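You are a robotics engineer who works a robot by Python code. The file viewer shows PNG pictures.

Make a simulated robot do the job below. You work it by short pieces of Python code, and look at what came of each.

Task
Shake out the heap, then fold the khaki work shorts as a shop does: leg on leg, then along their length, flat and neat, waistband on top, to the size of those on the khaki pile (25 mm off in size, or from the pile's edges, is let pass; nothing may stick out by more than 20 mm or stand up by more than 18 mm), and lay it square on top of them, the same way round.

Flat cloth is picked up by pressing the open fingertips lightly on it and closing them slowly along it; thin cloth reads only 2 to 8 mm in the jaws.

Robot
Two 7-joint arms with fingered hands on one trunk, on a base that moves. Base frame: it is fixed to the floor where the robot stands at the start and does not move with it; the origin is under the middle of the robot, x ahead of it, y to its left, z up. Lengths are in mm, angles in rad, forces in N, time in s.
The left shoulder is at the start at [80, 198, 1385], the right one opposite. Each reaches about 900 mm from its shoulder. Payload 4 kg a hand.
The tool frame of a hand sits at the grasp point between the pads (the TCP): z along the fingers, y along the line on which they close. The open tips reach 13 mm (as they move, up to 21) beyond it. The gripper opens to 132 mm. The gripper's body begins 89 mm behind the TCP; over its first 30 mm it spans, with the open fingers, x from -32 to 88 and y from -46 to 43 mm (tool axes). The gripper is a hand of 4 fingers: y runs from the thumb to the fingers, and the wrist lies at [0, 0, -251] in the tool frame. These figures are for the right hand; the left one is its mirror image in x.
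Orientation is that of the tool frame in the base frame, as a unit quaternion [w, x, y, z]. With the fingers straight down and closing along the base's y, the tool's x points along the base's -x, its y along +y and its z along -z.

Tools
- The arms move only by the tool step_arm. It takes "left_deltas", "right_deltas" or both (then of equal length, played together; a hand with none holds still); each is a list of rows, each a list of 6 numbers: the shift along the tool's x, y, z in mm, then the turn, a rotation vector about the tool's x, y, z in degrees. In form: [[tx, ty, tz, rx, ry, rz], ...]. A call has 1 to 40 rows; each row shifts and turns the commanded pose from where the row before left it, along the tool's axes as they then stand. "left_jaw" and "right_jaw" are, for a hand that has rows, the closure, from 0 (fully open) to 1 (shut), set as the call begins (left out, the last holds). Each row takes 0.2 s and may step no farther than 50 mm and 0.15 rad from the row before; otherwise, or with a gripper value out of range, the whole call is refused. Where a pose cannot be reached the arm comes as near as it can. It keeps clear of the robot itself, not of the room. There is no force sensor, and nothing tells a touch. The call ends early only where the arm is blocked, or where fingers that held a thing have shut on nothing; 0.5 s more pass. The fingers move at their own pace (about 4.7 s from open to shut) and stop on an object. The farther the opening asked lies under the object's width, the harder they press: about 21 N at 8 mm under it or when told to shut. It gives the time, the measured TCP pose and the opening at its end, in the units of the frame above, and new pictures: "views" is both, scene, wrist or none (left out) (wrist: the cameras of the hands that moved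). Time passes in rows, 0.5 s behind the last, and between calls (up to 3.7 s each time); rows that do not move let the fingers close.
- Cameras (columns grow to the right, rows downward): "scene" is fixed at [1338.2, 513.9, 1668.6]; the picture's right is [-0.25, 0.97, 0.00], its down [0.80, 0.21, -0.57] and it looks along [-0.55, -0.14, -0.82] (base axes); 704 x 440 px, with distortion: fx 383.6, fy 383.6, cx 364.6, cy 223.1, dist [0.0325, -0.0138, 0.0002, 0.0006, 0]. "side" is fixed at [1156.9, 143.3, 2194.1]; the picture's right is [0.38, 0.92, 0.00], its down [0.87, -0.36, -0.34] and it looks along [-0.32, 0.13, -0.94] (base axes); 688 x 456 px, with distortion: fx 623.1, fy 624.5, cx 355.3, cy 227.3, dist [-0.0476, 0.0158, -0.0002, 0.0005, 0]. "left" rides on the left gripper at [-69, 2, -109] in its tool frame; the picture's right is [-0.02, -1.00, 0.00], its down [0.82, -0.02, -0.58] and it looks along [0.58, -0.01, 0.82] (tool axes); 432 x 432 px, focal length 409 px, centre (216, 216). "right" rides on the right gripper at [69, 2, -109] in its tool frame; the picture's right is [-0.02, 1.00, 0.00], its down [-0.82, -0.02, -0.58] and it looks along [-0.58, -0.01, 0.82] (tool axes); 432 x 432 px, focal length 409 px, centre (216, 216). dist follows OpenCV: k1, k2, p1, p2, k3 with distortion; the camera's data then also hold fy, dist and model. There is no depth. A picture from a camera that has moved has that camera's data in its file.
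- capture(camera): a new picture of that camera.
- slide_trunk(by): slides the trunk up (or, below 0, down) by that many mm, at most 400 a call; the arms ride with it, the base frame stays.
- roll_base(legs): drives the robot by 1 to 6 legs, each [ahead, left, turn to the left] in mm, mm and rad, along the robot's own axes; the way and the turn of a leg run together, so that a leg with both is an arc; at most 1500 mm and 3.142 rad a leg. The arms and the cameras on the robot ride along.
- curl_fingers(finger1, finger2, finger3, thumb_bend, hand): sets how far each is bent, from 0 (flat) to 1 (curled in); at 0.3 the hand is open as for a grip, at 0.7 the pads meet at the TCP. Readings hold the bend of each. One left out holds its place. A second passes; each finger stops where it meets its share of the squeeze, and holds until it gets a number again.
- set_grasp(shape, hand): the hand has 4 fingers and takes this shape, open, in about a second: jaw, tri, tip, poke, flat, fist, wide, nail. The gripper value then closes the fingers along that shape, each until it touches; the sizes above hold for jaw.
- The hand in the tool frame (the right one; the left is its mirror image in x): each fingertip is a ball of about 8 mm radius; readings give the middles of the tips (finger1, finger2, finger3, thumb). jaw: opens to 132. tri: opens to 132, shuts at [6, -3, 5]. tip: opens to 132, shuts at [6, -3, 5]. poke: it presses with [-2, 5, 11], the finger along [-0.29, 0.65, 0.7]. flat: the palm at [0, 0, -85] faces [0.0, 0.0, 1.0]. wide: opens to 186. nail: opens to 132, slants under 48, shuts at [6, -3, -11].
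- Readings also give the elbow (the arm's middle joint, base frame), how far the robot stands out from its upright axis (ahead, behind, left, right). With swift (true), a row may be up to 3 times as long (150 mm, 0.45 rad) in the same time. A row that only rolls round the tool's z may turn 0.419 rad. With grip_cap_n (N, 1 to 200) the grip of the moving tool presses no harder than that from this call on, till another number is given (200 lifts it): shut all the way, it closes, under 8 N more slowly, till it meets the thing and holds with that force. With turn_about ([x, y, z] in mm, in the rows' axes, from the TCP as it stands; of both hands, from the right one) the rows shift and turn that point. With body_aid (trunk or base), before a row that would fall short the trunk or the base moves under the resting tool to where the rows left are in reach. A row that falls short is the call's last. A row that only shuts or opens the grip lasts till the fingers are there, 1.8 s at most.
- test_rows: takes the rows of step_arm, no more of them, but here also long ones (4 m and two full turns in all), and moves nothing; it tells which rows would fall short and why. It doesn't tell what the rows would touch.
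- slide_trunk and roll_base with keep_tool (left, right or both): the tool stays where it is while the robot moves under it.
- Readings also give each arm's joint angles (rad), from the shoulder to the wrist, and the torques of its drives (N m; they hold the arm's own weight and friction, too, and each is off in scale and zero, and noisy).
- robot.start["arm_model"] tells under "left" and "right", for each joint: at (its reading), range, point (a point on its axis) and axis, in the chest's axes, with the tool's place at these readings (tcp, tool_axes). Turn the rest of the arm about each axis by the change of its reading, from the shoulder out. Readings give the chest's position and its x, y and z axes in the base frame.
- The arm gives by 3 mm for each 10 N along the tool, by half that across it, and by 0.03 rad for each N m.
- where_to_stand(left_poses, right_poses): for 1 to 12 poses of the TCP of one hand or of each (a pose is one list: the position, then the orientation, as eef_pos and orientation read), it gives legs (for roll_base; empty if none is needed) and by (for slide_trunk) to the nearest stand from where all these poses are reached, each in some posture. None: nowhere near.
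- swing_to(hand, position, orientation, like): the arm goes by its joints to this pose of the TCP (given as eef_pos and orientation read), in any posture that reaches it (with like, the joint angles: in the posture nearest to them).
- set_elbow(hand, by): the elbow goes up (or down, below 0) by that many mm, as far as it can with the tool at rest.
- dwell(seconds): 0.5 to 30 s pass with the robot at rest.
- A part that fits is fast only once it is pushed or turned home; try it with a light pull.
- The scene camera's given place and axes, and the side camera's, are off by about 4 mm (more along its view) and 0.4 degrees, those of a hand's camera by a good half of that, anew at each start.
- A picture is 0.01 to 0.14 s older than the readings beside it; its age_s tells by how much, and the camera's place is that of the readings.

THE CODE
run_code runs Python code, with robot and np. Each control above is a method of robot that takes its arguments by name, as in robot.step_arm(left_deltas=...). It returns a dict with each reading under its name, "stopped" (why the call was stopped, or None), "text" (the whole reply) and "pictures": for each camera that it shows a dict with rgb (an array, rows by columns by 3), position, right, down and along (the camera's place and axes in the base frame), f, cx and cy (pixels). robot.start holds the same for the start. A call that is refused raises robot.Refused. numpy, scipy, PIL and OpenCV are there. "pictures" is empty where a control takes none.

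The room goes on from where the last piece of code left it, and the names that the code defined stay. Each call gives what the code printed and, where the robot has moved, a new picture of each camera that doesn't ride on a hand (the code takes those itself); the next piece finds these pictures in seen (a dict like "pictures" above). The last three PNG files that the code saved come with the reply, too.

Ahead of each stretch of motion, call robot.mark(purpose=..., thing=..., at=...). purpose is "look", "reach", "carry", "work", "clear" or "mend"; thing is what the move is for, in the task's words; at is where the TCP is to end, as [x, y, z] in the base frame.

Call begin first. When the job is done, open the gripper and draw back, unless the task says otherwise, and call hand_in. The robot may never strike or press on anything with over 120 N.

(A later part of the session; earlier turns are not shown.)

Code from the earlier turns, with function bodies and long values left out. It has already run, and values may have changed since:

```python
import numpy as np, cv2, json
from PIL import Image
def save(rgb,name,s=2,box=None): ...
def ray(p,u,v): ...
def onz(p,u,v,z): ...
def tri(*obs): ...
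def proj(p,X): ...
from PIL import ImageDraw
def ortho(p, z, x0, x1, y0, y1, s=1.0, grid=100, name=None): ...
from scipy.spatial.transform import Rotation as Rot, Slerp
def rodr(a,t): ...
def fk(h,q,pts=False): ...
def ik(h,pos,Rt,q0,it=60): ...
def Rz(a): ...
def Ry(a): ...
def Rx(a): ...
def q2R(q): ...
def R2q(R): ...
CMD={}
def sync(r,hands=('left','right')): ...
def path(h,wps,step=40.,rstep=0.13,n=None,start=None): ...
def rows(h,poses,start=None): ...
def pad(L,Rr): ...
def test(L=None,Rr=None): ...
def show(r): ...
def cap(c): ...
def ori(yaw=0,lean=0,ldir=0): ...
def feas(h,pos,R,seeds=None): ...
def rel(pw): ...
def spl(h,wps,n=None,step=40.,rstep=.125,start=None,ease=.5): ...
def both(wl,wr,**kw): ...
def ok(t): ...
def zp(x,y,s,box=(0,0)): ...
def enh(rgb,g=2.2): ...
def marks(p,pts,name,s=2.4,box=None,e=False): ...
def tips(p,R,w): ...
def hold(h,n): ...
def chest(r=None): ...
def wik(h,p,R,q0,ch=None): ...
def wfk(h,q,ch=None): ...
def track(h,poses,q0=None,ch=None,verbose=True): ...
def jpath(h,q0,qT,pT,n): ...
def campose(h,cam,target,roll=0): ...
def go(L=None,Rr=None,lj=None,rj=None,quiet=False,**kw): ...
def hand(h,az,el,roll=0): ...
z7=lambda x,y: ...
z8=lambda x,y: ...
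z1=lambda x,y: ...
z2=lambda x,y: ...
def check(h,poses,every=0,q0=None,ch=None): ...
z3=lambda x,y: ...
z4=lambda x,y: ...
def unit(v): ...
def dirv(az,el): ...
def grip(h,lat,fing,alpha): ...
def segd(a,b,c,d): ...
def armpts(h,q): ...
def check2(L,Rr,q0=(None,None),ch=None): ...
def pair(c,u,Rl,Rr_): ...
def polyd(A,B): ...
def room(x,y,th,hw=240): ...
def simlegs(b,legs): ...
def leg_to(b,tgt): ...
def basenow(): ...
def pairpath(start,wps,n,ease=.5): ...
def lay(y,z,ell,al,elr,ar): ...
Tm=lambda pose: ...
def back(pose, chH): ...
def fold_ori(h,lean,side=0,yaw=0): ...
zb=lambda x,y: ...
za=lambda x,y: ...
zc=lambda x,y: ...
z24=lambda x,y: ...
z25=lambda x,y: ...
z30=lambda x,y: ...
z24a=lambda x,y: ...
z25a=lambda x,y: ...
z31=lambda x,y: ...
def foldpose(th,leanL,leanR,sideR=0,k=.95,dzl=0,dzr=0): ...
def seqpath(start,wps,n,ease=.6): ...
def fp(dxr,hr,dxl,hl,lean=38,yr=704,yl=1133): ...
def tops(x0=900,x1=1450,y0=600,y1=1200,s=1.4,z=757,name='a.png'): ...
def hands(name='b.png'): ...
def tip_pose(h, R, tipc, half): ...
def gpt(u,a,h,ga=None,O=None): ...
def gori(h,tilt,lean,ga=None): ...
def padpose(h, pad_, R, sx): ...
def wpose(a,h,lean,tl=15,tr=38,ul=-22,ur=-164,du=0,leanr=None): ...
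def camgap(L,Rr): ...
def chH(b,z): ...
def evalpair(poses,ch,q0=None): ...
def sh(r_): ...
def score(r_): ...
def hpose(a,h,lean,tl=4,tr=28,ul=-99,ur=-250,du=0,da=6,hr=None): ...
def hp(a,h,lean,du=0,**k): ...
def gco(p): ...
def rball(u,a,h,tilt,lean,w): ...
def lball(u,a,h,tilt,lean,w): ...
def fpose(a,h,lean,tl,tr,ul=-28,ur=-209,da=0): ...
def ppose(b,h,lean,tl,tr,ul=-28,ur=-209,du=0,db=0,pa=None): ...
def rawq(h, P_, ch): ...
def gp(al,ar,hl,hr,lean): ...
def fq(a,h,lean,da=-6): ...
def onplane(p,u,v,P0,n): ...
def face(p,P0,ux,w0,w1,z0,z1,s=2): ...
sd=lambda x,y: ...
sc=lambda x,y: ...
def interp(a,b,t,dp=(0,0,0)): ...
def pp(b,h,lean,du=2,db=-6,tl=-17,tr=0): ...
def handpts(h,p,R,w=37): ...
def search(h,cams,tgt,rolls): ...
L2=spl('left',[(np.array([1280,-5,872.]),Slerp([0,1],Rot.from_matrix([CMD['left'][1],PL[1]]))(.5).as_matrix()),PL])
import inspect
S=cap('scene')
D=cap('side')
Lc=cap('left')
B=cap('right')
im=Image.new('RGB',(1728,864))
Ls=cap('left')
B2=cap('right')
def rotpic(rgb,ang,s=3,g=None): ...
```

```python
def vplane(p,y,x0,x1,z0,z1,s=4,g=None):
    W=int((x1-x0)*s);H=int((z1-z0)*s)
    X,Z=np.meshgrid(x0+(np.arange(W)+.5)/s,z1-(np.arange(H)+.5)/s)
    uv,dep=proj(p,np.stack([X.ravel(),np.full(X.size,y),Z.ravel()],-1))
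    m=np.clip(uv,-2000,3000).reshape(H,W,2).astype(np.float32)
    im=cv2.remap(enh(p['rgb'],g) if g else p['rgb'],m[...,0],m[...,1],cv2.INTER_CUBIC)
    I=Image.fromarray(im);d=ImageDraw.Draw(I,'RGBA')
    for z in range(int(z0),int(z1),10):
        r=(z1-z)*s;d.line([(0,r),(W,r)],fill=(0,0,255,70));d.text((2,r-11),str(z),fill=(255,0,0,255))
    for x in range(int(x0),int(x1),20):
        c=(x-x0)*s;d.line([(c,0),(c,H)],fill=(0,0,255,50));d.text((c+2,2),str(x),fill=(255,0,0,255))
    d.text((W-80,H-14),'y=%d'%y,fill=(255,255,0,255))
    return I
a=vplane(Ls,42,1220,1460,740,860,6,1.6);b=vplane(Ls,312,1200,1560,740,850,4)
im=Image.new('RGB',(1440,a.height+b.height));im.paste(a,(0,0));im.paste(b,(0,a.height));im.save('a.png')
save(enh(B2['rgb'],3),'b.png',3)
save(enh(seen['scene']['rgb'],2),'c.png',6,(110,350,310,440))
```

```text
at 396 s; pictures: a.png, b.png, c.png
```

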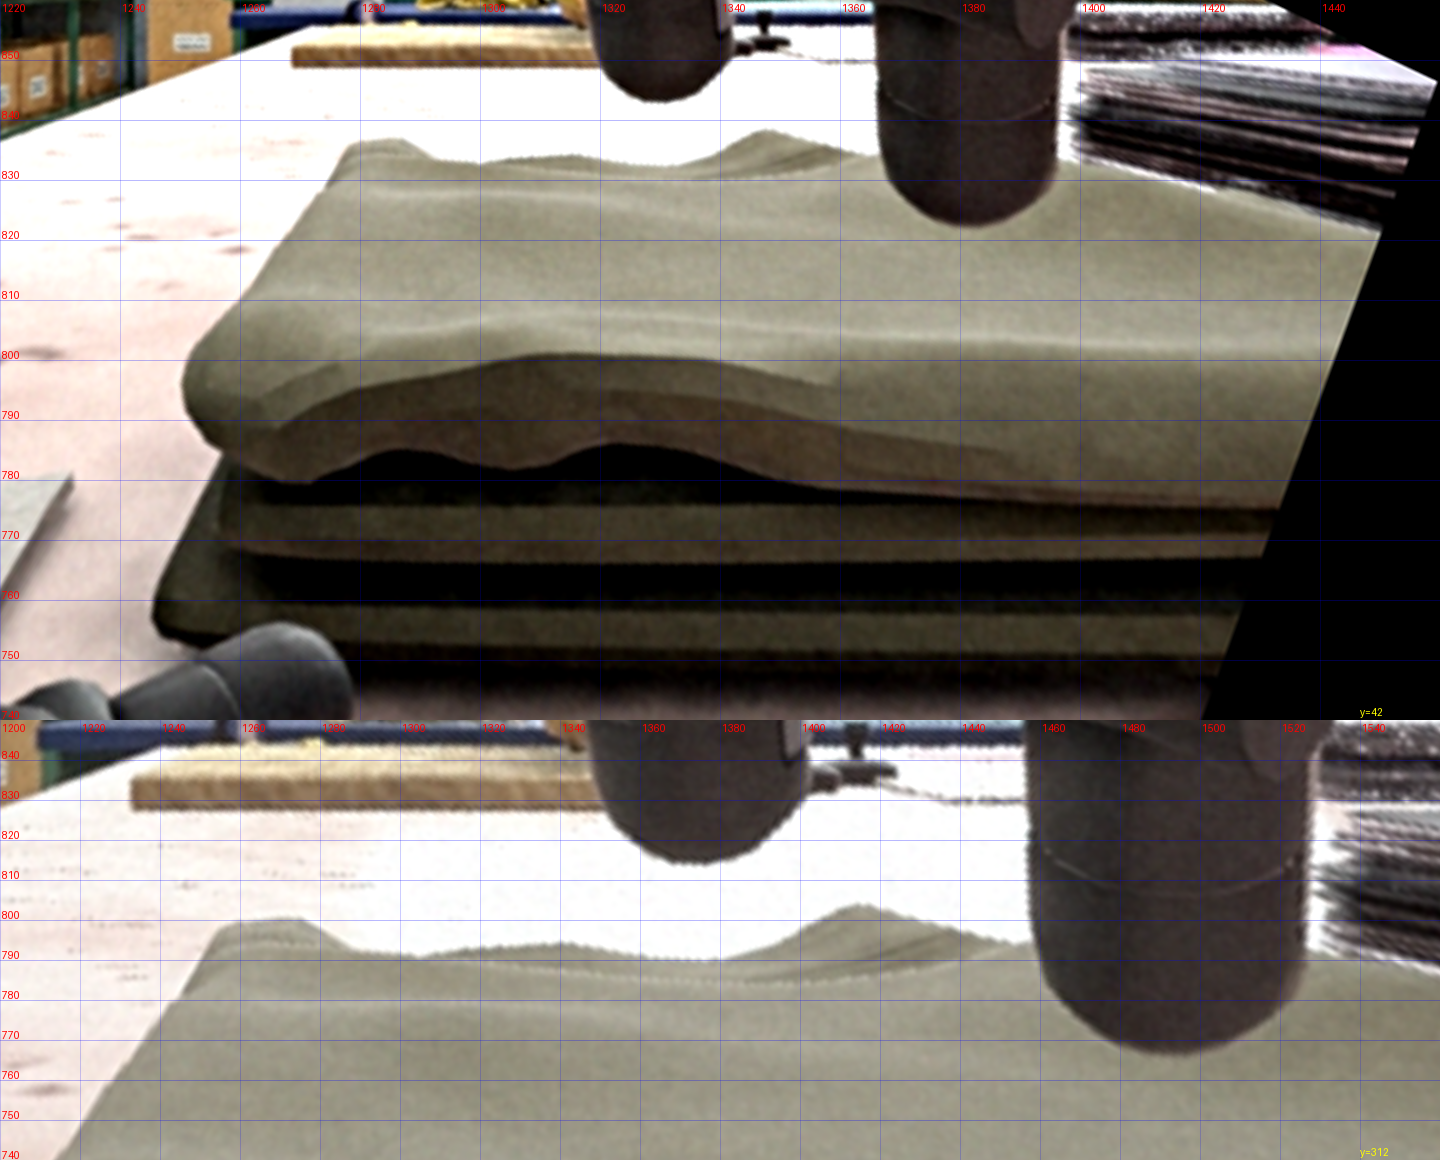

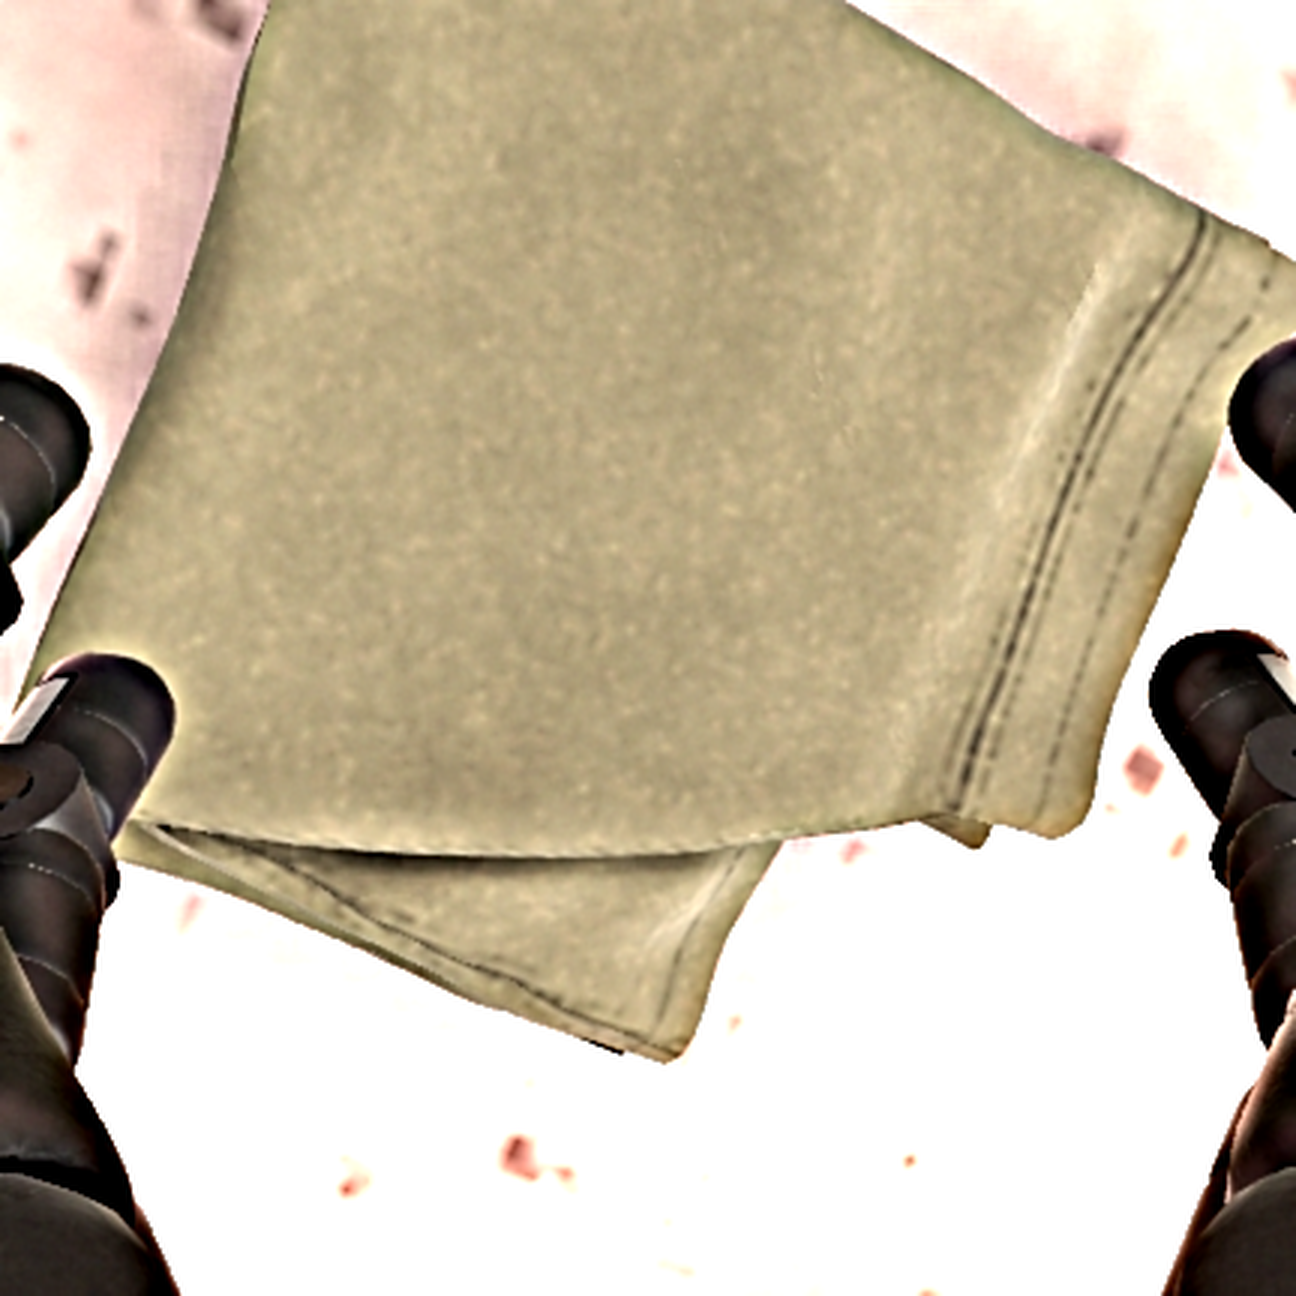

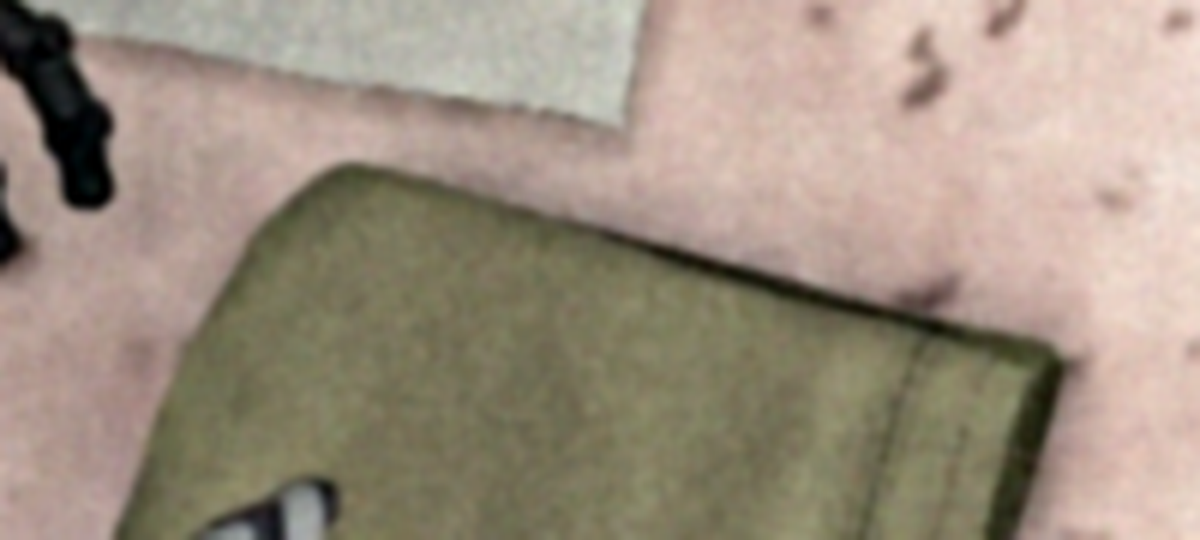

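```python
Bs=[cap('right') for _ in range(6)]
Bm=dict(Bs[0]);Bm['rgb']=np.mean([b['rgb'].astype(np.float32) for b in Bs],0)
print('noise',np.std(Bs[0]['rgb'].astype(float)-Bs[1]['rgb'].astype(float)))
def gray(p):
    q=dict(p);g=p['rgb'].astype(np.float32).mean(2);q['rgb']=g;return q
def hp(im,a=1.0,b=5): return cv2.GaussianBlur(im,(0,0),a)-cv2.GaussianBlur(im,(0,0),b)
def sweep(p1,p2,box,zs,w=9):
    g1,g2=gray(p1),gray(p2);C=[]
    for z in zs:
        a=hp(ortho(g1,z,*box,grid=0));b=hp(ortho(g2,z,*box,grid=0))
        a=np.clip(a,-4,4);b=np.clip(b,-4,4)
        G=lambda m:cv2.GaussianBlur(m,(0,0),w)
        C.append(G(a*b)/np.sqrt(G(a*a)*G(b*b)+1e-6))
    C=np.array(C);return np.array(zs)[C.argmax(0)],C.max(0)
box=(1230,1560,10,350)
Zm,Cm=sweep(Lc,Bm,box,np.arange(770,825,1.0))
for x in range(1260,1440,15):
    print(x,' '.join('%3d%s'%(Zm[int(box[1]-x),int(box[3]-y)],'*' if Cm[int(box[1]-x),int(box[3]-y)]>.35 else ' ') for y in range(35,260,15)))
print('    ',' '.join('%3d '%y for y in range(35,260,15)))
a=ortho(dict(Lc,rgb=enh(Lc['rgb'],3)),795,*box,s=2,grid=50);b=ortho(dict(Bm,rgb=enh(Bm['rgb'],3)),795,*box,s=2,grid=50)
Image.fromarray(np.hstack([a,b])).save('a.png')
```

```text
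noise 1.1789577070560053
1260 821  804  770  783  775  770  770  770  770  812  800  784* 770  803  798 
1275 824  824  788  782  772  772  771  820  812  812  805  799  782  793  786 
1290 824  824  788  788  782  782  824* 818* 814  808  773  824  824  798  786*
1305 770  771  777  782  785  824  785  817  796  800  770* 824  818  797  791*
1320 823  790  784* 784  782  782  784  796  792  792  792  824  818  808  793 
1335 770  822  784* 784  784  784  781  801  790  792  795  795  810  814  786 
1350 770  770  784  773  770  783  783  783  789  791  793  794  812  809  771 
1365 770  770  780  824  824  770  778  783  773  770  793  781  770  811  774 
1380 770  818  770  797  824  771  784  783  773  771  772  787  773  791  775 
1395 770  793  823  771  805  771  789  783  773  771  772  778  770  791  770 
1410 824  776  823  771  805  789  795  773  770  770  772  778  771  794  770 
1425 821  771  823  771  823  824  771  770  773  774  810  821  796  777  772 
      35   50   65   80   95  110  125  140  155  170  185  200  215  230  245
at 396 s; pictures: a.png
```

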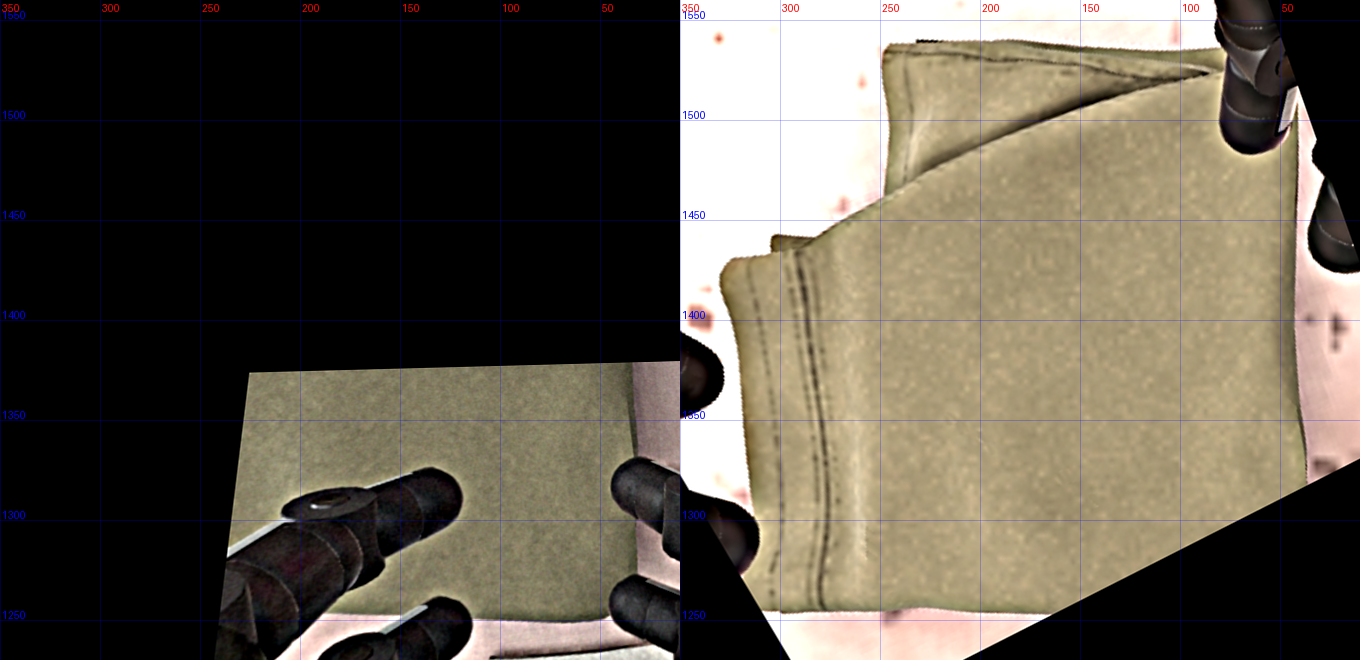

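```python
pics={}
def add(n,v):
    if isinstance(v,dict) and 'rgb' in v and 'position' in v: pics[n]=v
for n,v in list(globals().items()):
    if n in('pics',): continue
    add(n,v)
    if isinstance(v,dict) and 'rgb' not in v:
        for k,w in list(v.items()):
            add(f'{n}[{k}]',w)
    if isinstance(v,(list,tuple)):
        for k,w in enumerate(v[:30]): add(f'{n}[{k}]',w)
for k,w in robot.start['pictures'].items(): pics['start_'+k]=w
C4=np.array([[1250,42,779],[1240,310,779],[1425,312,779],[1535,50,779],[1535,230,779]],float)
for n,p in pics.items():
    uv,dep=proj(p,C4);H,W=p['rgb'].shape[:2]
    vis=(dep>0)&(uv[:,0]>0)&(uv[:,0]<W)&(uv[:,1]>0)&(uv[:,1]<H)
    if vis.any(): print(n,np.round(p['position']),vis.astype(int))
```

```text
seen[scene] [1338.  514. 1669.] [1 1 0 0 0]
P[scene] [1338.  514. 1669.] [1 1 0 0 0]
S [1338.  514. 1669.] [1 1 0 0 0]
A1 [ 545.  300. 1417.] [1 1 1 1 1]
B2 [1386.  124. 1125.] [0 1 1 1 1]
B3 [1004.  508. 1083.] [0 0 1 0 0]
B4 [1065.  349.  954.] [0 1 1 0 0]
B5 [1075.  352.  887.] [0 1 0 0 0]
A6 [1211. 1215. 1345.] [1 1 1 1 1]
A7 [1211. 1215. 1345.] [1 1 1 1 1]
A8 [1310. 1144. 1355.] [1 1 1 1 1]
A9 [1311. 1144. 1354.] [1 1 1 1 1]
A10 [1372.  957. 1340.] [1 1 1 1 1]
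A11 [1361.  964. 1339.] [1 1 1 1 1]
A12 [1374. 1006. 1525.] [0 1 1 1 1]
A13 [1374. 1007. 1524.] [0 1 1 1 1]
B20 [ 939.  792. 1004.] [0 1 0 0 0]
A [1339.   34. 1029.] [1 0 0 0 0]
B [1385.  124. 1126.] [0 1 1 1 1]
S8 [1338.  514. 1669.] [1 1 0 0 0]
S9 [1338.  514. 1669.] [1 1 0 0 0]
B33 [1246.  755. 1094.] [0 0 1 1 1]
S10 [1338.  514. 1669.] [1 1 0 0 0]
B34 [907. 756. 906.] [0 1 0 0 0]
S_ [1338.  514. 1669.] [1 1 0 0 0]
Lc [1339.   34. 1029.] [1 0 0 0 0]
Ls [1296. -166.  865.] [1 1 1 0 1]
Bs[0] [1386.  124. 1125.] [0 1 1 1 1]
Bs[1] [1386.  124. 1125.] [0 1 1 1 1]
Bs[2] [1386.  124. 1125.] [0 1 1 1 1]
Bs[3] [1386.  124. 1125.] [0 1 1 1 1]
Bs[4] [1386.  124. 1125.] [0 1 1 1 1]
Bs[5] [1386.  124. 1125.] [0 1 1 1 1]
Bm [1386.  124. 1125.] [0 1 1 1 1]
start_scene [1338.  514. 1669.] [1 1 0 0 0]
at 396 s; pictures: none, as the robot has not moved
```

```python
box=(1210,1570,0,360)
def o2(p,z,s=2,g=2.0,box=box,grid=50):
    return ortho(dict(p,rgb=enh(p['rgb'],g)),z,*box,s=s,grid=grid)
Image.fromarray(np.vstack([np.hstack([o2(pics['A1'],777),o2(pics['A10'],777)]),np.hstack([o2(pics['A12'],777),o2(pics['B33'],777)])])).save('a.png')
Sn=[cap('scene') for _ in range(6)];Sm=dict(Sn[0],rgb=np.mean([s['rgb'].astype(np.float32) for s in Sn],0))
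bx=(1210,1400,0,360)
Image.fromarray(np.vstack([o2(pics['start_scene'],777,4,1.5,bx,20),o2(Sm,793,4,1.5,bx,20)])).save('b.png')
```

```text
at 396 s; pictures: a.png, b.png
```

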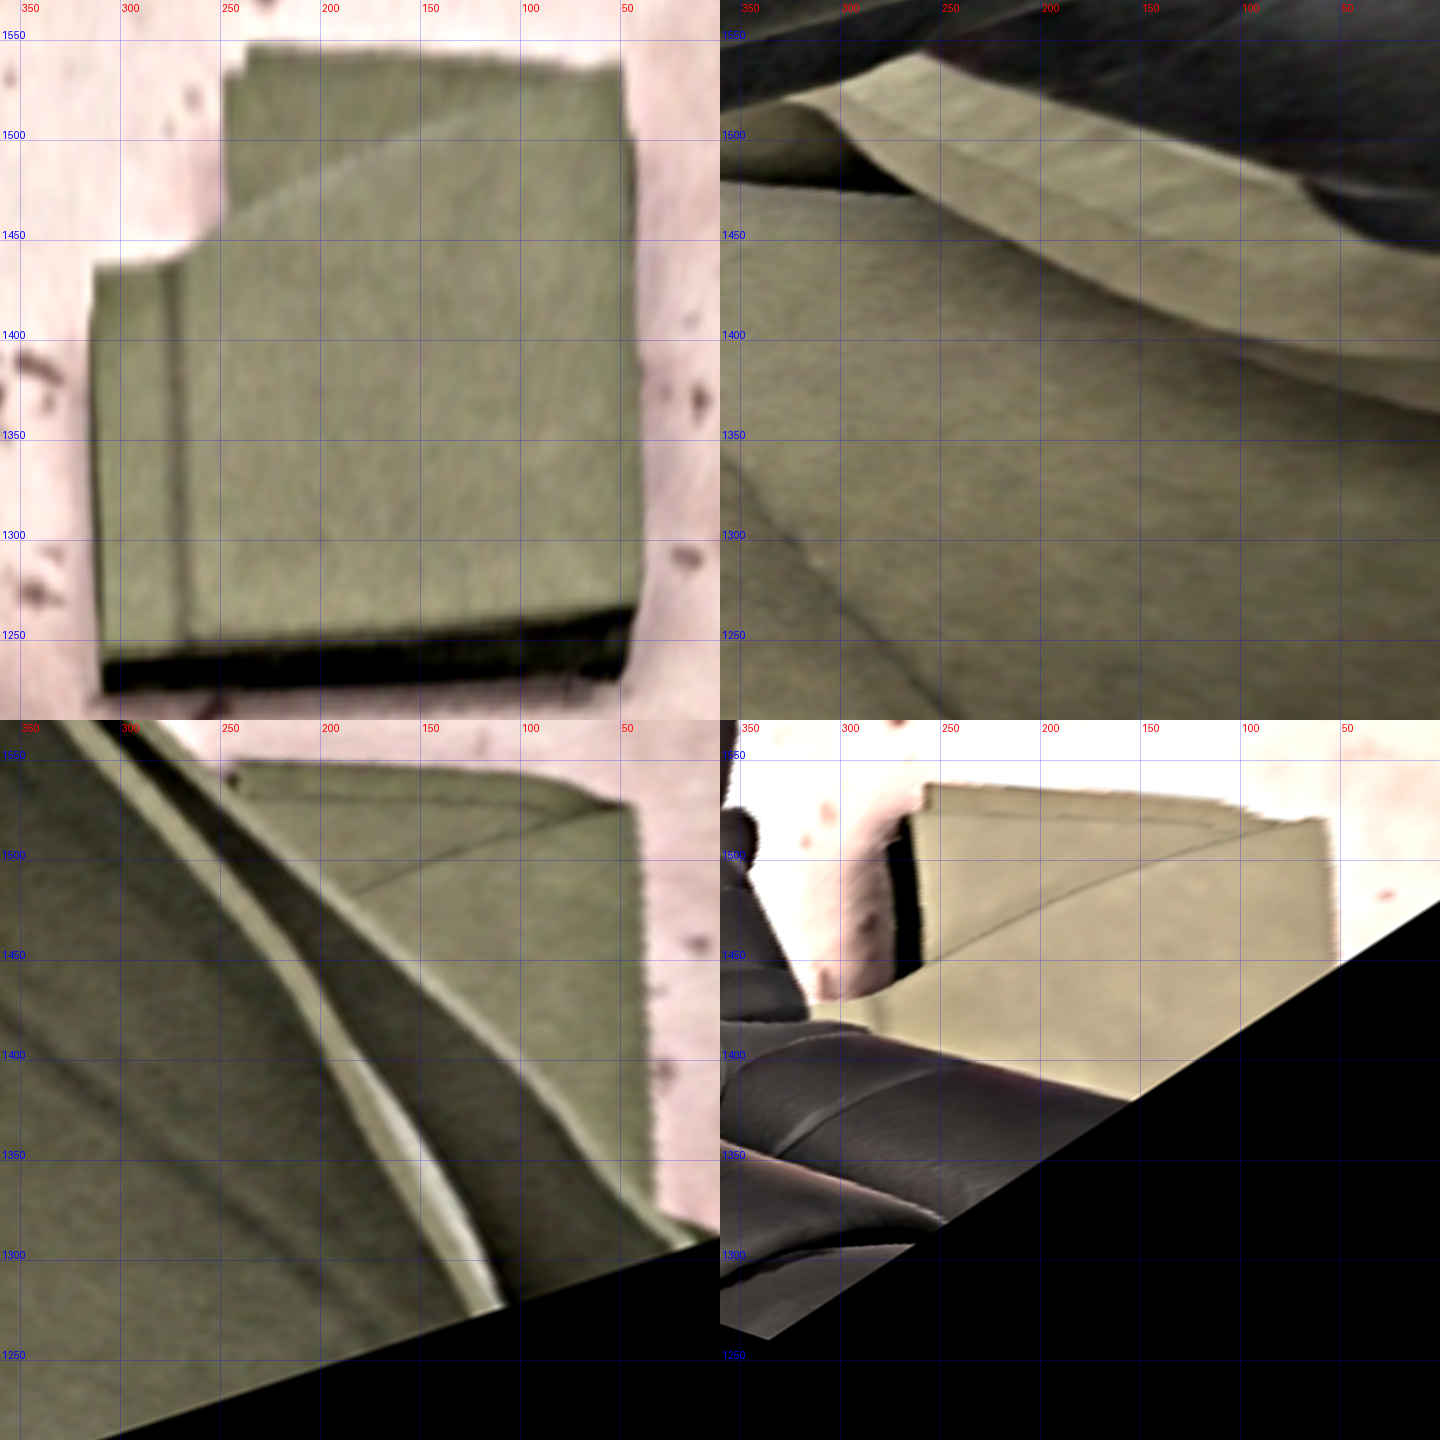

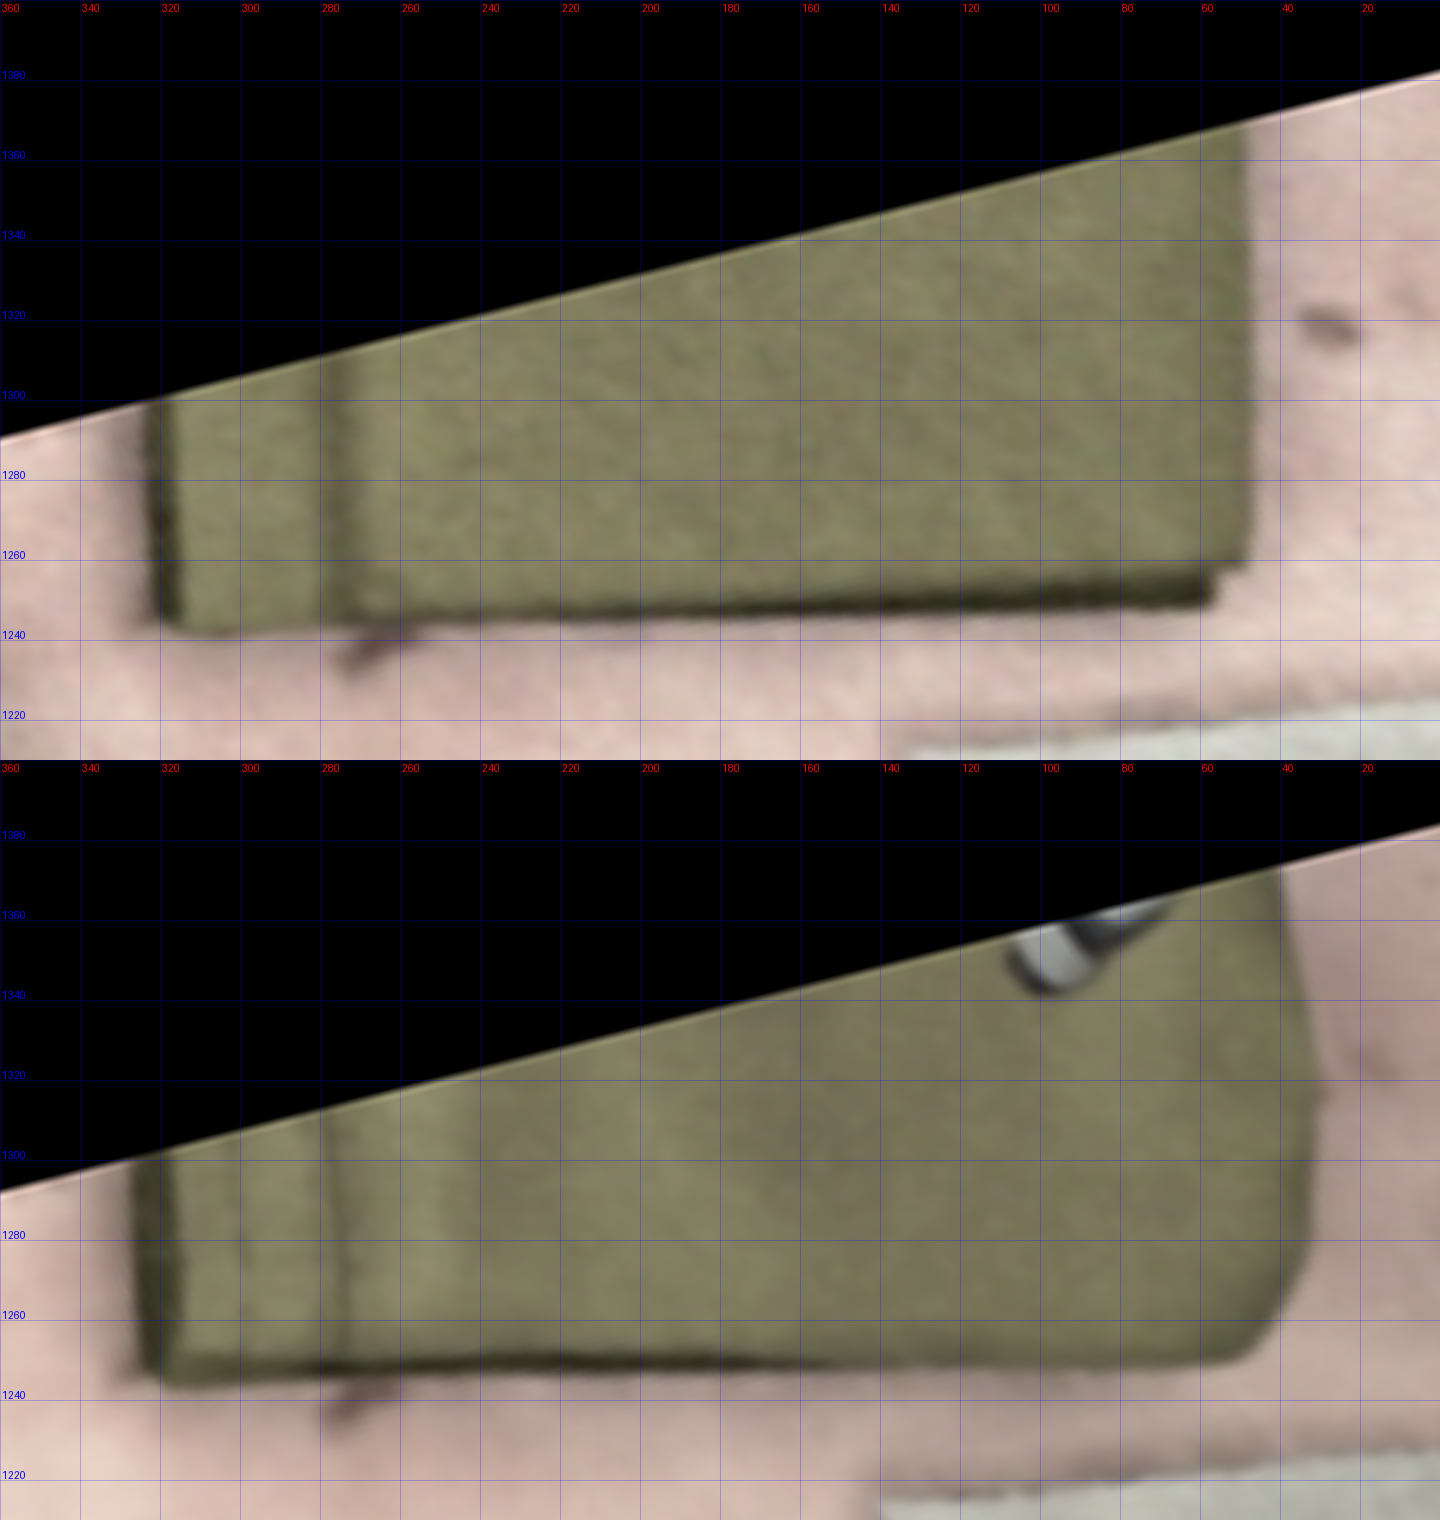

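```python
p0,R0=CMD['right']
OUT=np.array([[1250,50,797],[1310,36,802],[1535,42,790],[1538,250,787],[1420,326,802],[1252,316,793]],float)
Cw=np.stack([B2['right'],B2['down'],B2['along']],1)
def aim(cam,uv=(222,180),tgt=(1390,172,795)):
    d0=Cw@np.array([(uv[0]-216)/409,(uv[1]-216)/409,1]);d0/=np.linalg.norm(d0)
    d1=np.array(tgt,float)-cam;d1/=np.linalg.norm(d1)
    ax=np.cross(d0,d1);Q=Rot.from_rotvec(ax/np.linalg.norm(ax)*np.arccos(d0@d1)).as_matrix()
    R=Q@R0;C=Q@Cw
    pic=dict(B2,position=np.array(cam,float),right=C[:,0],down=C[:,1],along=C[:,2])
    return (np.array(cam)-R@np.array([69,2,-109.]),R),pic
for cam in ([1330,42,1235],[1300,42,1235],[1360,42,1240]):
    PR,pic=aim(np.array(cam,float))
    print(cam,PR[0].round(),PR[1][:,2].round(2),proj(pic,OUT)[0].round().tolist())
```

```text
[1330, 42, 1235] [1352.   78. 1113.] [-0.33  0.04 -0.94] [[172.0, 2.0], [134.0, 55.0], [64.0, 252.0], [226.0, 306.0], [323.0, 250.0], [381.0, 119.0]]
[1300, 42, 1235] [1330.   78. 1115.] [-0.27  0.05 -0.96] [[170.0, 3.0], [133.0, 58.0], [68.0, 250.0], [226.0, 300.0], [322.0, 247.0], [383.0, 118.0]]
[1360, 42, 1240] [1374.   78. 1117.] [-0.39  0.04 -0.92] [[174.0, 3.0], [137.0, 54.0], [62.0, 253.0], [226.0, 310.0], [322.0, 251.0], [376.0, 121.0]]
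at 396 s; pictures: none, as the robot has not moved
```

```python
PR,pic=aim(np.array([1305,42,1270.]),uv=(228,188))
print(PR[0].round(),proj(pic,OUT)[0].round().tolist())
R2=path('right',[(PR[0],PR[1],6)])
test(Rr=R2);check2([CMD['left']]*len(R2),R2);
```

```text
[1331.   73. 1147.] [[181.0, 27.0], [147.0, 76.0], [84.0, 253.0], [232.0, 304.0], [324.0, 253.0], [379.0, 131.0]]
right hand would fall short: row 2, 3, 4, 5, 6 (row 2: joint 4, 6 at its end (1 is at the shoulder); short by 11.0 mm and 0.0 rad; no clear posture reaches the last pose from here; it does with the base 0.0 mm ahead and -450.0 to the left; with body_aid the robot looks for a place from which the rows are in reach)
right fingertips at the last pose, as now bent (base frame): [[1284.0, 124.0, 1158.0], [1315.0, 140.0, 1147.0], [1373.0, 21.0, 1129.0], [1343.0, 4.0, 1138.0]]
left n 6 maxerr 0.0 elbow x min 117 j3 x min 84 wrist dist 589..589 j5 -0.73..-0.73 j6 -1.34..-1.34 j7 1.75..1.75 end [-1.35  0.16  0.67  0.47 -0.73 -1.34  1.75]
right n 6 maxerr 64.4 elbow x min 266 j3 x min 124 wrist dist 487..591 j5 1.45..1.60 j6 -2.84..-2.73 j7 -0.00..0.19 end [ 0.23  0.32  1.64  0.05  1.6  -2.84  0.19]
arm gap [219, 185, 178] hand dist 275..341
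at 396 s; pictures: scene, side
```

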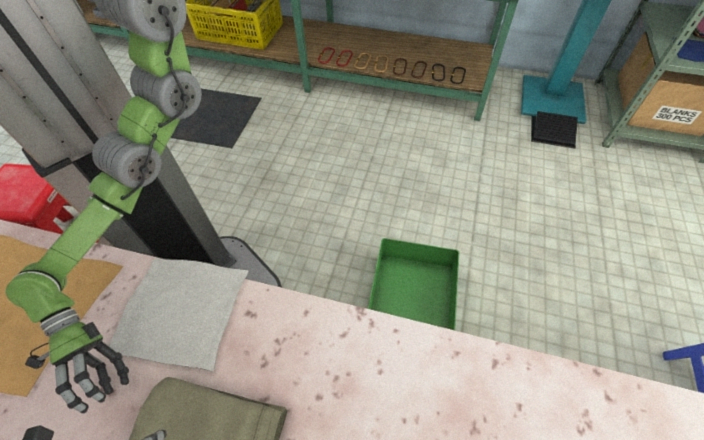

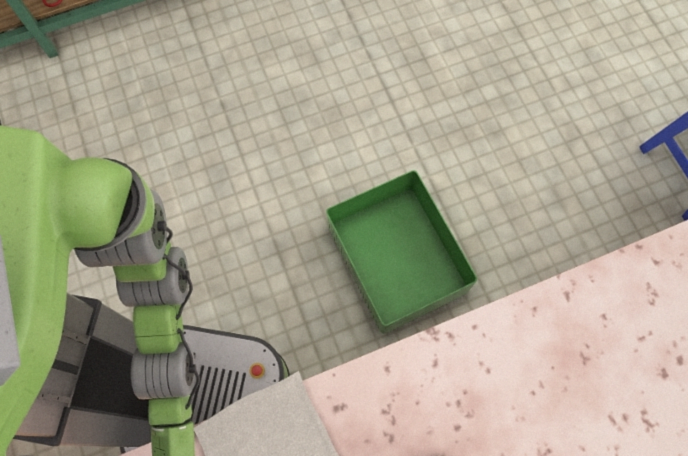

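```python
for dz in (120,150,180):
    print(dz,proj(dict(B2,position=B2['position']+np.array([0,0,dz])),OUT)[0].round().tolist())
    print('   ',proj(dict(Ls,position=Ls['position']+np.array([0,0,dz])),OUT)[0].round().tolist())
ims=[]
for p in (B2,Ls):
    I=Image.fromarray(p['rgb']).resize((864,864));d=ImageDraw.Draw(I)
    for dz,c in ((120,'red'),(180,'blue')):
        uv=proj(dict(p,position=p['position']+np.array([0,0,dz])),OUT)[0]*2
        d.polygon([tuple(q) for q in uv],outline=c)
    ims.append(np.array(I))
Image.fromarray(np.hstack(ims)).save('a.png')
print(robot.start['text'][:1500])
```

```text
120 [[149.0, -20.0], [112.0, 30.0], [39.0, 232.0], [210.0, 300.0], [313.0, 239.0], [368.0, 100.0]]
    [[425.0, 204.0], [384.0, 117.0], [213.0, -182.0], [174.0, 19.0], [201.0, 137.0], [275.0, 246.0]]
150 [[150.0, -10.0], [115.0, 37.0], [47.0, 226.0], [208.0, 291.0], [304.0, 233.0], [356.0, 103.0]]
    [[457.0, 183.0], [418.0, 98.0], [251.0, -190.0], [197.0, 10.0], [221.0, 128.0], [294.0, 234.0]]
180 [[151.0, -0.0], [118.0, 43.0], [54.0, 221.0], [205.0, 283.0], [296.0, 228.0], [345.0, 105.0]]
    [[486.0, 163.0], [451.0, 80.0], [286.0, -198.0], [218.0, 2.0], [239.0, 119.0], [312.0, 223.0]]
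t: 0.0
left_eef_pos: [351.6, 396.6, 996.8]
left_orientation: [0.0, 0.0, 1.0, 0.001]
left_width: 131.9
left_shape: jaw
left_bend: [0.3, 0.3, 0.3, 0.3]
left_fingertips: [[-17.6, 73.7, 4.7], [17.8, 73.6, 5.1], [18.6, -74.1, 5.0], [-18.7, -74.5, 4.8]]
left_joint angles: [0.632, -0.71, 1.534, 1.124, 1.012, -2.538, 1.951]
left_joint torques: [0.35, 6.26, 11.95, 7.28, 0.12, -0.05, -0.13]
left_elbow: [111.0, 220.0, 1170.0]
right_eef_pos: [316.8, 25.2, 980.4]
right_orientation: [-0.001, 0.001, 1.0, -0.001]
right_width: 131.9
right_shape: jaw
right_bend: [0.3, 0.3, 0.3, 0.3]
right_fingertips: [[18.2, 74.3, 5.1], [-17.6, 74.2, 4.5], [-17.0, -73.8, 5.2], [17.8, -74.1, 5.2]]
right_joint angles: [-0.756, -0.757, 1.501, 1.169, 2.178, 2.471, 1.365]
right_joint torques: [0.64, 5.1, 11.99, 5.97, 0.2, 0.2, 0.04]
right_elbow: [98.0, -181.0, 1164.0]
trunk travel left (down, up): [-794.0, 46.0]
robot x, y, heading: [-0.8, 0.0, 0.006]
stands out: [450.0, 280.0, 480.0, 360.0]
chest position: [1.3, 1.0, 1384.6]
chest axes: [[1.0, 0.0, -0.001], [0.0, 1.0, -0.0007], [0.001, 0.0007, 1.0]]
at 396 s; pictures: a.png
```

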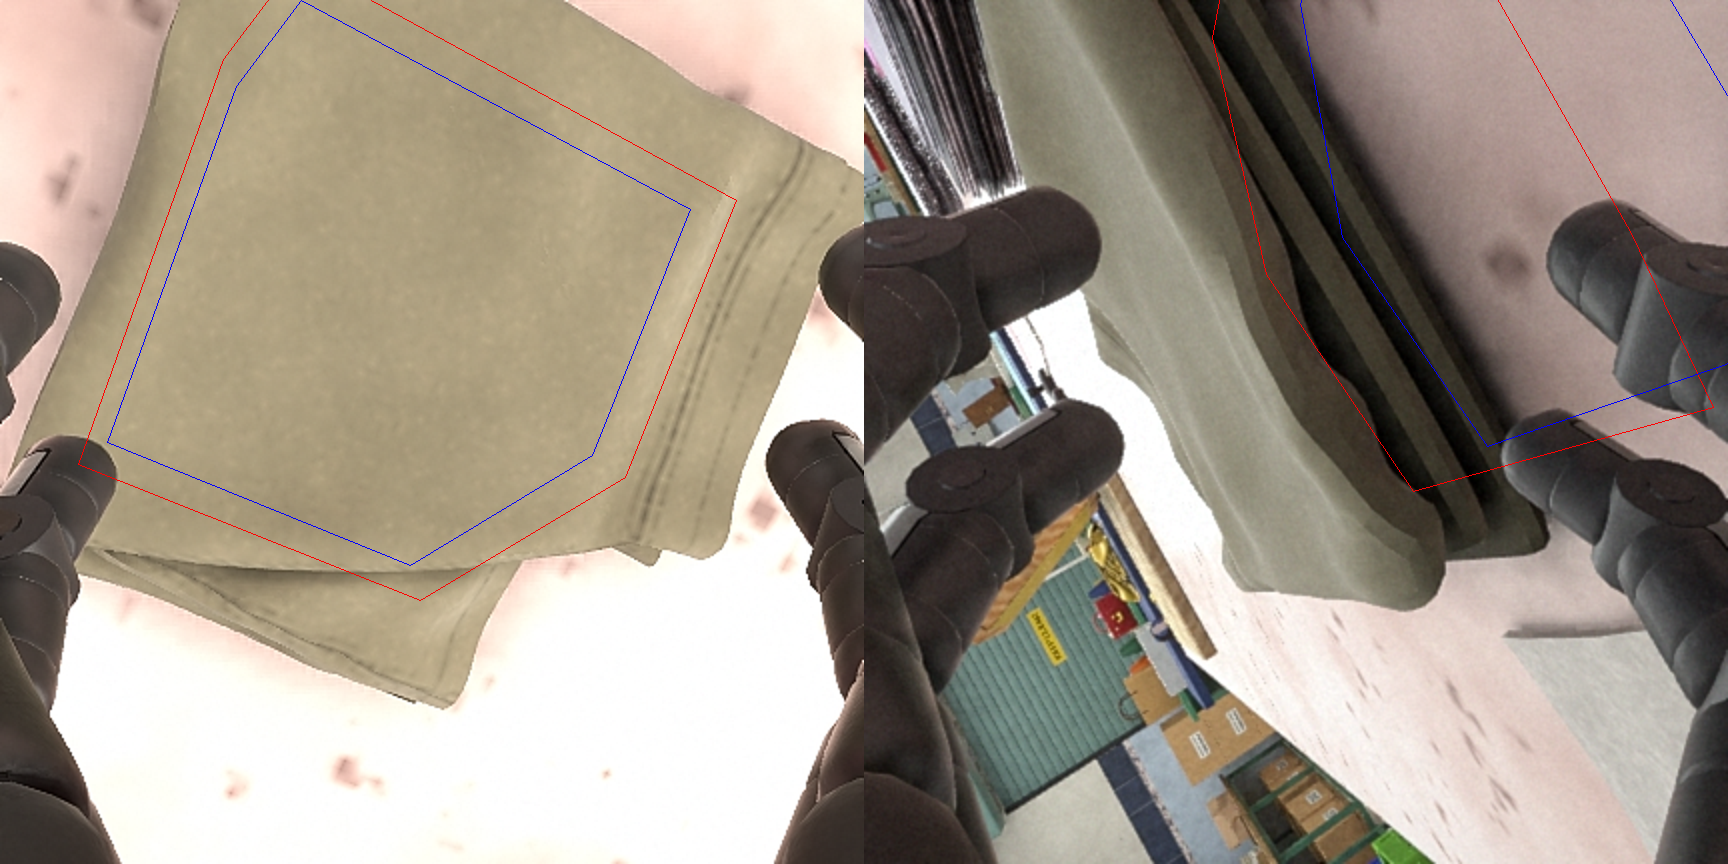

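```python
import io,contextlib
mask=(B2['rgb'].astype(float).mean(2)<75).astype(np.uint8);mask=cv2.morphologyEx(mask,cv2.MORPH_CLOSE,np.ones((9,9)))
mask[:2]=1;mask[-2:]=1;mask[:,:2]=1;mask[:,-2:]=1
dt=cv2.distanceTransform(1-mask,cv2.DIST_L2,3)
def aim(cam,uv=(222,180),tgt=(1390,172,795),roll=0):
    d0=Cw@np.array([(uv[0]-216)/409,(uv[1]-216)/409,1]);d0/=np.linalg.norm(d0)
    d1=np.array(tgt,float)-cam;d1/=np.linalg.norm(d1)
    ax=np.cross(d0,d1);Q=Rot.from_rotvec(d1*np.radians(roll)).as_matrix()@Rot.from_rotvec(ax/np.linalg.norm(ax)*np.arccos(d0@d1)).as_matrix()
    R=Q@R0;C=Q@Cw
    pic=dict(B2,position=np.array(cam,float),right=C[:,0],down=C[:,1],along=C[:,2])
    return (np.array(cam)-R@np.array([69,2,-109.]),R),pic
res=[]
for cx in (1340,1380,1420):
  for cy in (40,0,-40):
    for cz in (1130,1160,1190):
      for roll in (-30,-15,0,15,30):
        best=None
        for u in (222,235,250,265):
          for v in (170,190,210):
            PR,pic=aim(np.array([cx,cy,cz],float),(u,v),roll=roll)
            uv=proj(pic,OUT[[1,2,4]])[0]
            if uv.min()<0 or uv.max()>431: continue
            m=min(dt[int(b),int(a)] for a,b in uv)
            if best is None or m>best[0]: best=(m,u,v,PR)
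        if best and best[0]>12:
            PR=best[3];W=path('right',[(PR[0],PR[1],4)]);tr=track('right',W,verbose=False)
            e=max(e for q,e in tr);q=tr[-1][0]
            if e<1: res.append((round(best[0]),cx,cy,cz,roll,best[1],best[2],PR[0].round().tolist(),q.round(2).tolist()))
for r_ in sorted(res,reverse=True)[:20]: print(r_)
```

```text
(61, 1340, -40, 1130, 30, 222, 170, [1364.0, 25.0, 1021.0], [0.61, -0.33, 1.62, 0.61, 1.76, -2.56, 0.07])
(60, 1380, -40, 1130, 30, 222, 170, [1391.0, 26.0, 1020.0], [0.64, -0.06, 1.62, 0.19, 1.75, -2.53, -0.05])
(57, 1420, -40, 1160, 30, 222, 170, [1419.0, 22.0, 1047.0], [0.66, 0.26, 1.42, 0.05, 1.99, -2.79, 0.19])
(57, 1340, -40, 1160, 30, 222, 190, [1357.0, 22.0, 1048.0], [0.6, -0.26, 1.64, 0.57, 2.02, -2.83, 0.37])
(56, 1420, -40, 1130, 30, 222, 170, [1418.0, 26.0, 1019.0], [0.67, 0.23, 1.37, 0.05, 1.87, -2.64, -0.0])
(55, 1380, -40, 1160, 30, 222, 170, [1391.0, 22.0, 1047.0], [0.64, -0.03, 1.63, 0.22, 1.89, -2.7, 0.16])
(53, 1340, 0, 1160, 30, 222, 170, [1364.0, 51.0, 1044.0], [0.5, -0.16, 1.61, 0.51, 1.77, -2.68, 0.3])
(50, 1380, 0, 1160, 30, 222, 170, [1391.0, 52.0, 1042.0], [0.55, 0.11, 1.59, 0.09, 1.71, -2.58, 0.12])
(49, 1340, 0, 1130, 30, 222, 170, [1365.0, 55.0, 1016.0], [0.51, -0.22, 1.64, 0.44, 1.59, -2.46, 0.05])
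(47, 1420, 0, 1160, 30, 222, 170, [1418.0, 52.0, 1042.0], [0.58, 0.37, 1.3, 0.05, 1.88, -2.73, 0.21])
(47, 1380, 0, 1130, 30, 222, 170, [1391.0, 56.0, 1014.0], [0.55, 0.06, 1.51, 0.19, 1.67, -2.5, 0.02])
(46, 1380, 0, 1190, 30, 222, 170, [1391.0, 48.0, 1071.0], [0.54, 0.16, 1.62, 0.07, 1.84, -2.74, 0.3])
(45, 1380, 40, 1190, 30, 222, 170, [1391.0, 78.0, 1067.0], [0.46, 0.3, 1.48, 0.05, 1.76, -2.72, 0.36])
(44, 1340, 40, 1190, 30, 222, 170, [1363.0, 77.0, 1069.0], [0.41, 0.04, 1.63, 0.28, 1.74, -2.74, 0.45])
(44, 1340, 40, 1160, 30, 222, 170, [1364.0, 80.0, 1040.0], [0.41, -0.01, 1.64, 0.26, 1.56, -2.53, 0.22])
(43, 1420, 0, 1130, 30, 222, 170, [1418.0, 56.0, 1014.0], [0.59, 0.34, 1.26, 0.06, 1.77, -2.59, 0.04])
(43, 1340, -40, 1130, 15, 235, 210, [1353.0, 22.0, 1018.0], [0.53, -0.2, 1.63, 0.44, 1.87, -2.83, 0.08])
(41, 1380, 40, 1160, 30, 222, 170, [1391.0, 81.0, 1038.0], [0.46, 0.25, 1.46, 0.08, 1.64, -2.57, 0.19])
(41, 1380, -40, 1130, 15, 235, 210, [1380.0, 23.0, 1017.0], [0.57, 0.1, 1.57, 0.05, 1.81, -2.75, -0.1])
(38, 1420, 40, 1160, 30, 222, 170, [1418.0, 81.0, 1038.0], [0.51, 0.51, 1.15, 0.05, 1.78, -2.69, 0.25])
at 396 s; pictures: none, as the robot has not moved
```

```python
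PR,pic=aim(np.array([1380,0,1160.]),(222,180),roll=30)
R2=path('right',[(PR[0],PR[1],6)])
t_=test(Rr=R2);check2([CMD['left']]*len(R2),R2)
if 'every row is in reach' in t_['text']:
    robot.mark(purpose='clear',thing='folded khaki work shorts',at=PR[0].round().tolist())
    r=go(Rr=R2)
    robot.dwell(seconds=0.5) if False else None
    Cs=[cap('right') for _ in range(6)];Cm_=dict(Cs[-1],rgb=np.mean([c['rgb'].astype(np.float32) for c in Cs[1:]],0))
    save(enh(Cm_['rgb'],2),'a.png',3)
    box=(1220,1570,0,360)
    Image.fromarray(np.hstack([o2(Bm,797,2.4,2,box,20),o2(Cm_,797,2.4,2,box,20)])).save('b.png');print(Cm_['position'])
```

```text
every row is in reach
right fingertips at the last pose, as now bent (base frame): [[1374.0, 112.0, 1076.0], [1405.0, 117.0, 1059.0], [1397.0, -4.0, 1003.0], [1365.0, -10.0, 1019.0]]
left n 6 maxerr 0.0 elbow x min 117 j3 x min 84 wrist dist 589..589 j5 -0.73..-0.73 j6 -1.34..-1.34 j7 1.75..1.75 end [-1.35  0.16  0.67  0.47 -0.73 -1.34  1.75]
right n 6 maxerr 0.1 elbow x min 234 j3 x min 96 wrist dist 495..595 j5 1.45..1.75 j6 -2.66..-2.61 j7 -0.04..0.13 end [ 0.55  0.12  1.58  0.07  1.75 -2.61  0.13]
arm gap [220, 193, 181] hand dist 248..263
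t 398.1 stopped None base [858.7, -232.0, 1.019] chest [862.9, -233.0, 1322.9]
  left [1307.3, -42.2, 825.1] err [ 0.1  1.  -2.3] 0.2 w 65.4 q [-1.35, 0.18, 0.65, 0.47, -0.73, -1.35, 1.76] elb [901.0, -120.0, 1070.0]
  right [1387.6, 51.6, 1042.5] err [-0.3 -0.7  0.2] 0.1 w 118.8 q [0.55, 0.1, 1.5, 0.23, 1.88, -2.74, 0.28] elb [1234.0, -187.0, 1197.0]
[1380.4   -1.5 1160.4]
at 398 s; pictures: scene, side, a.png, b.png
```

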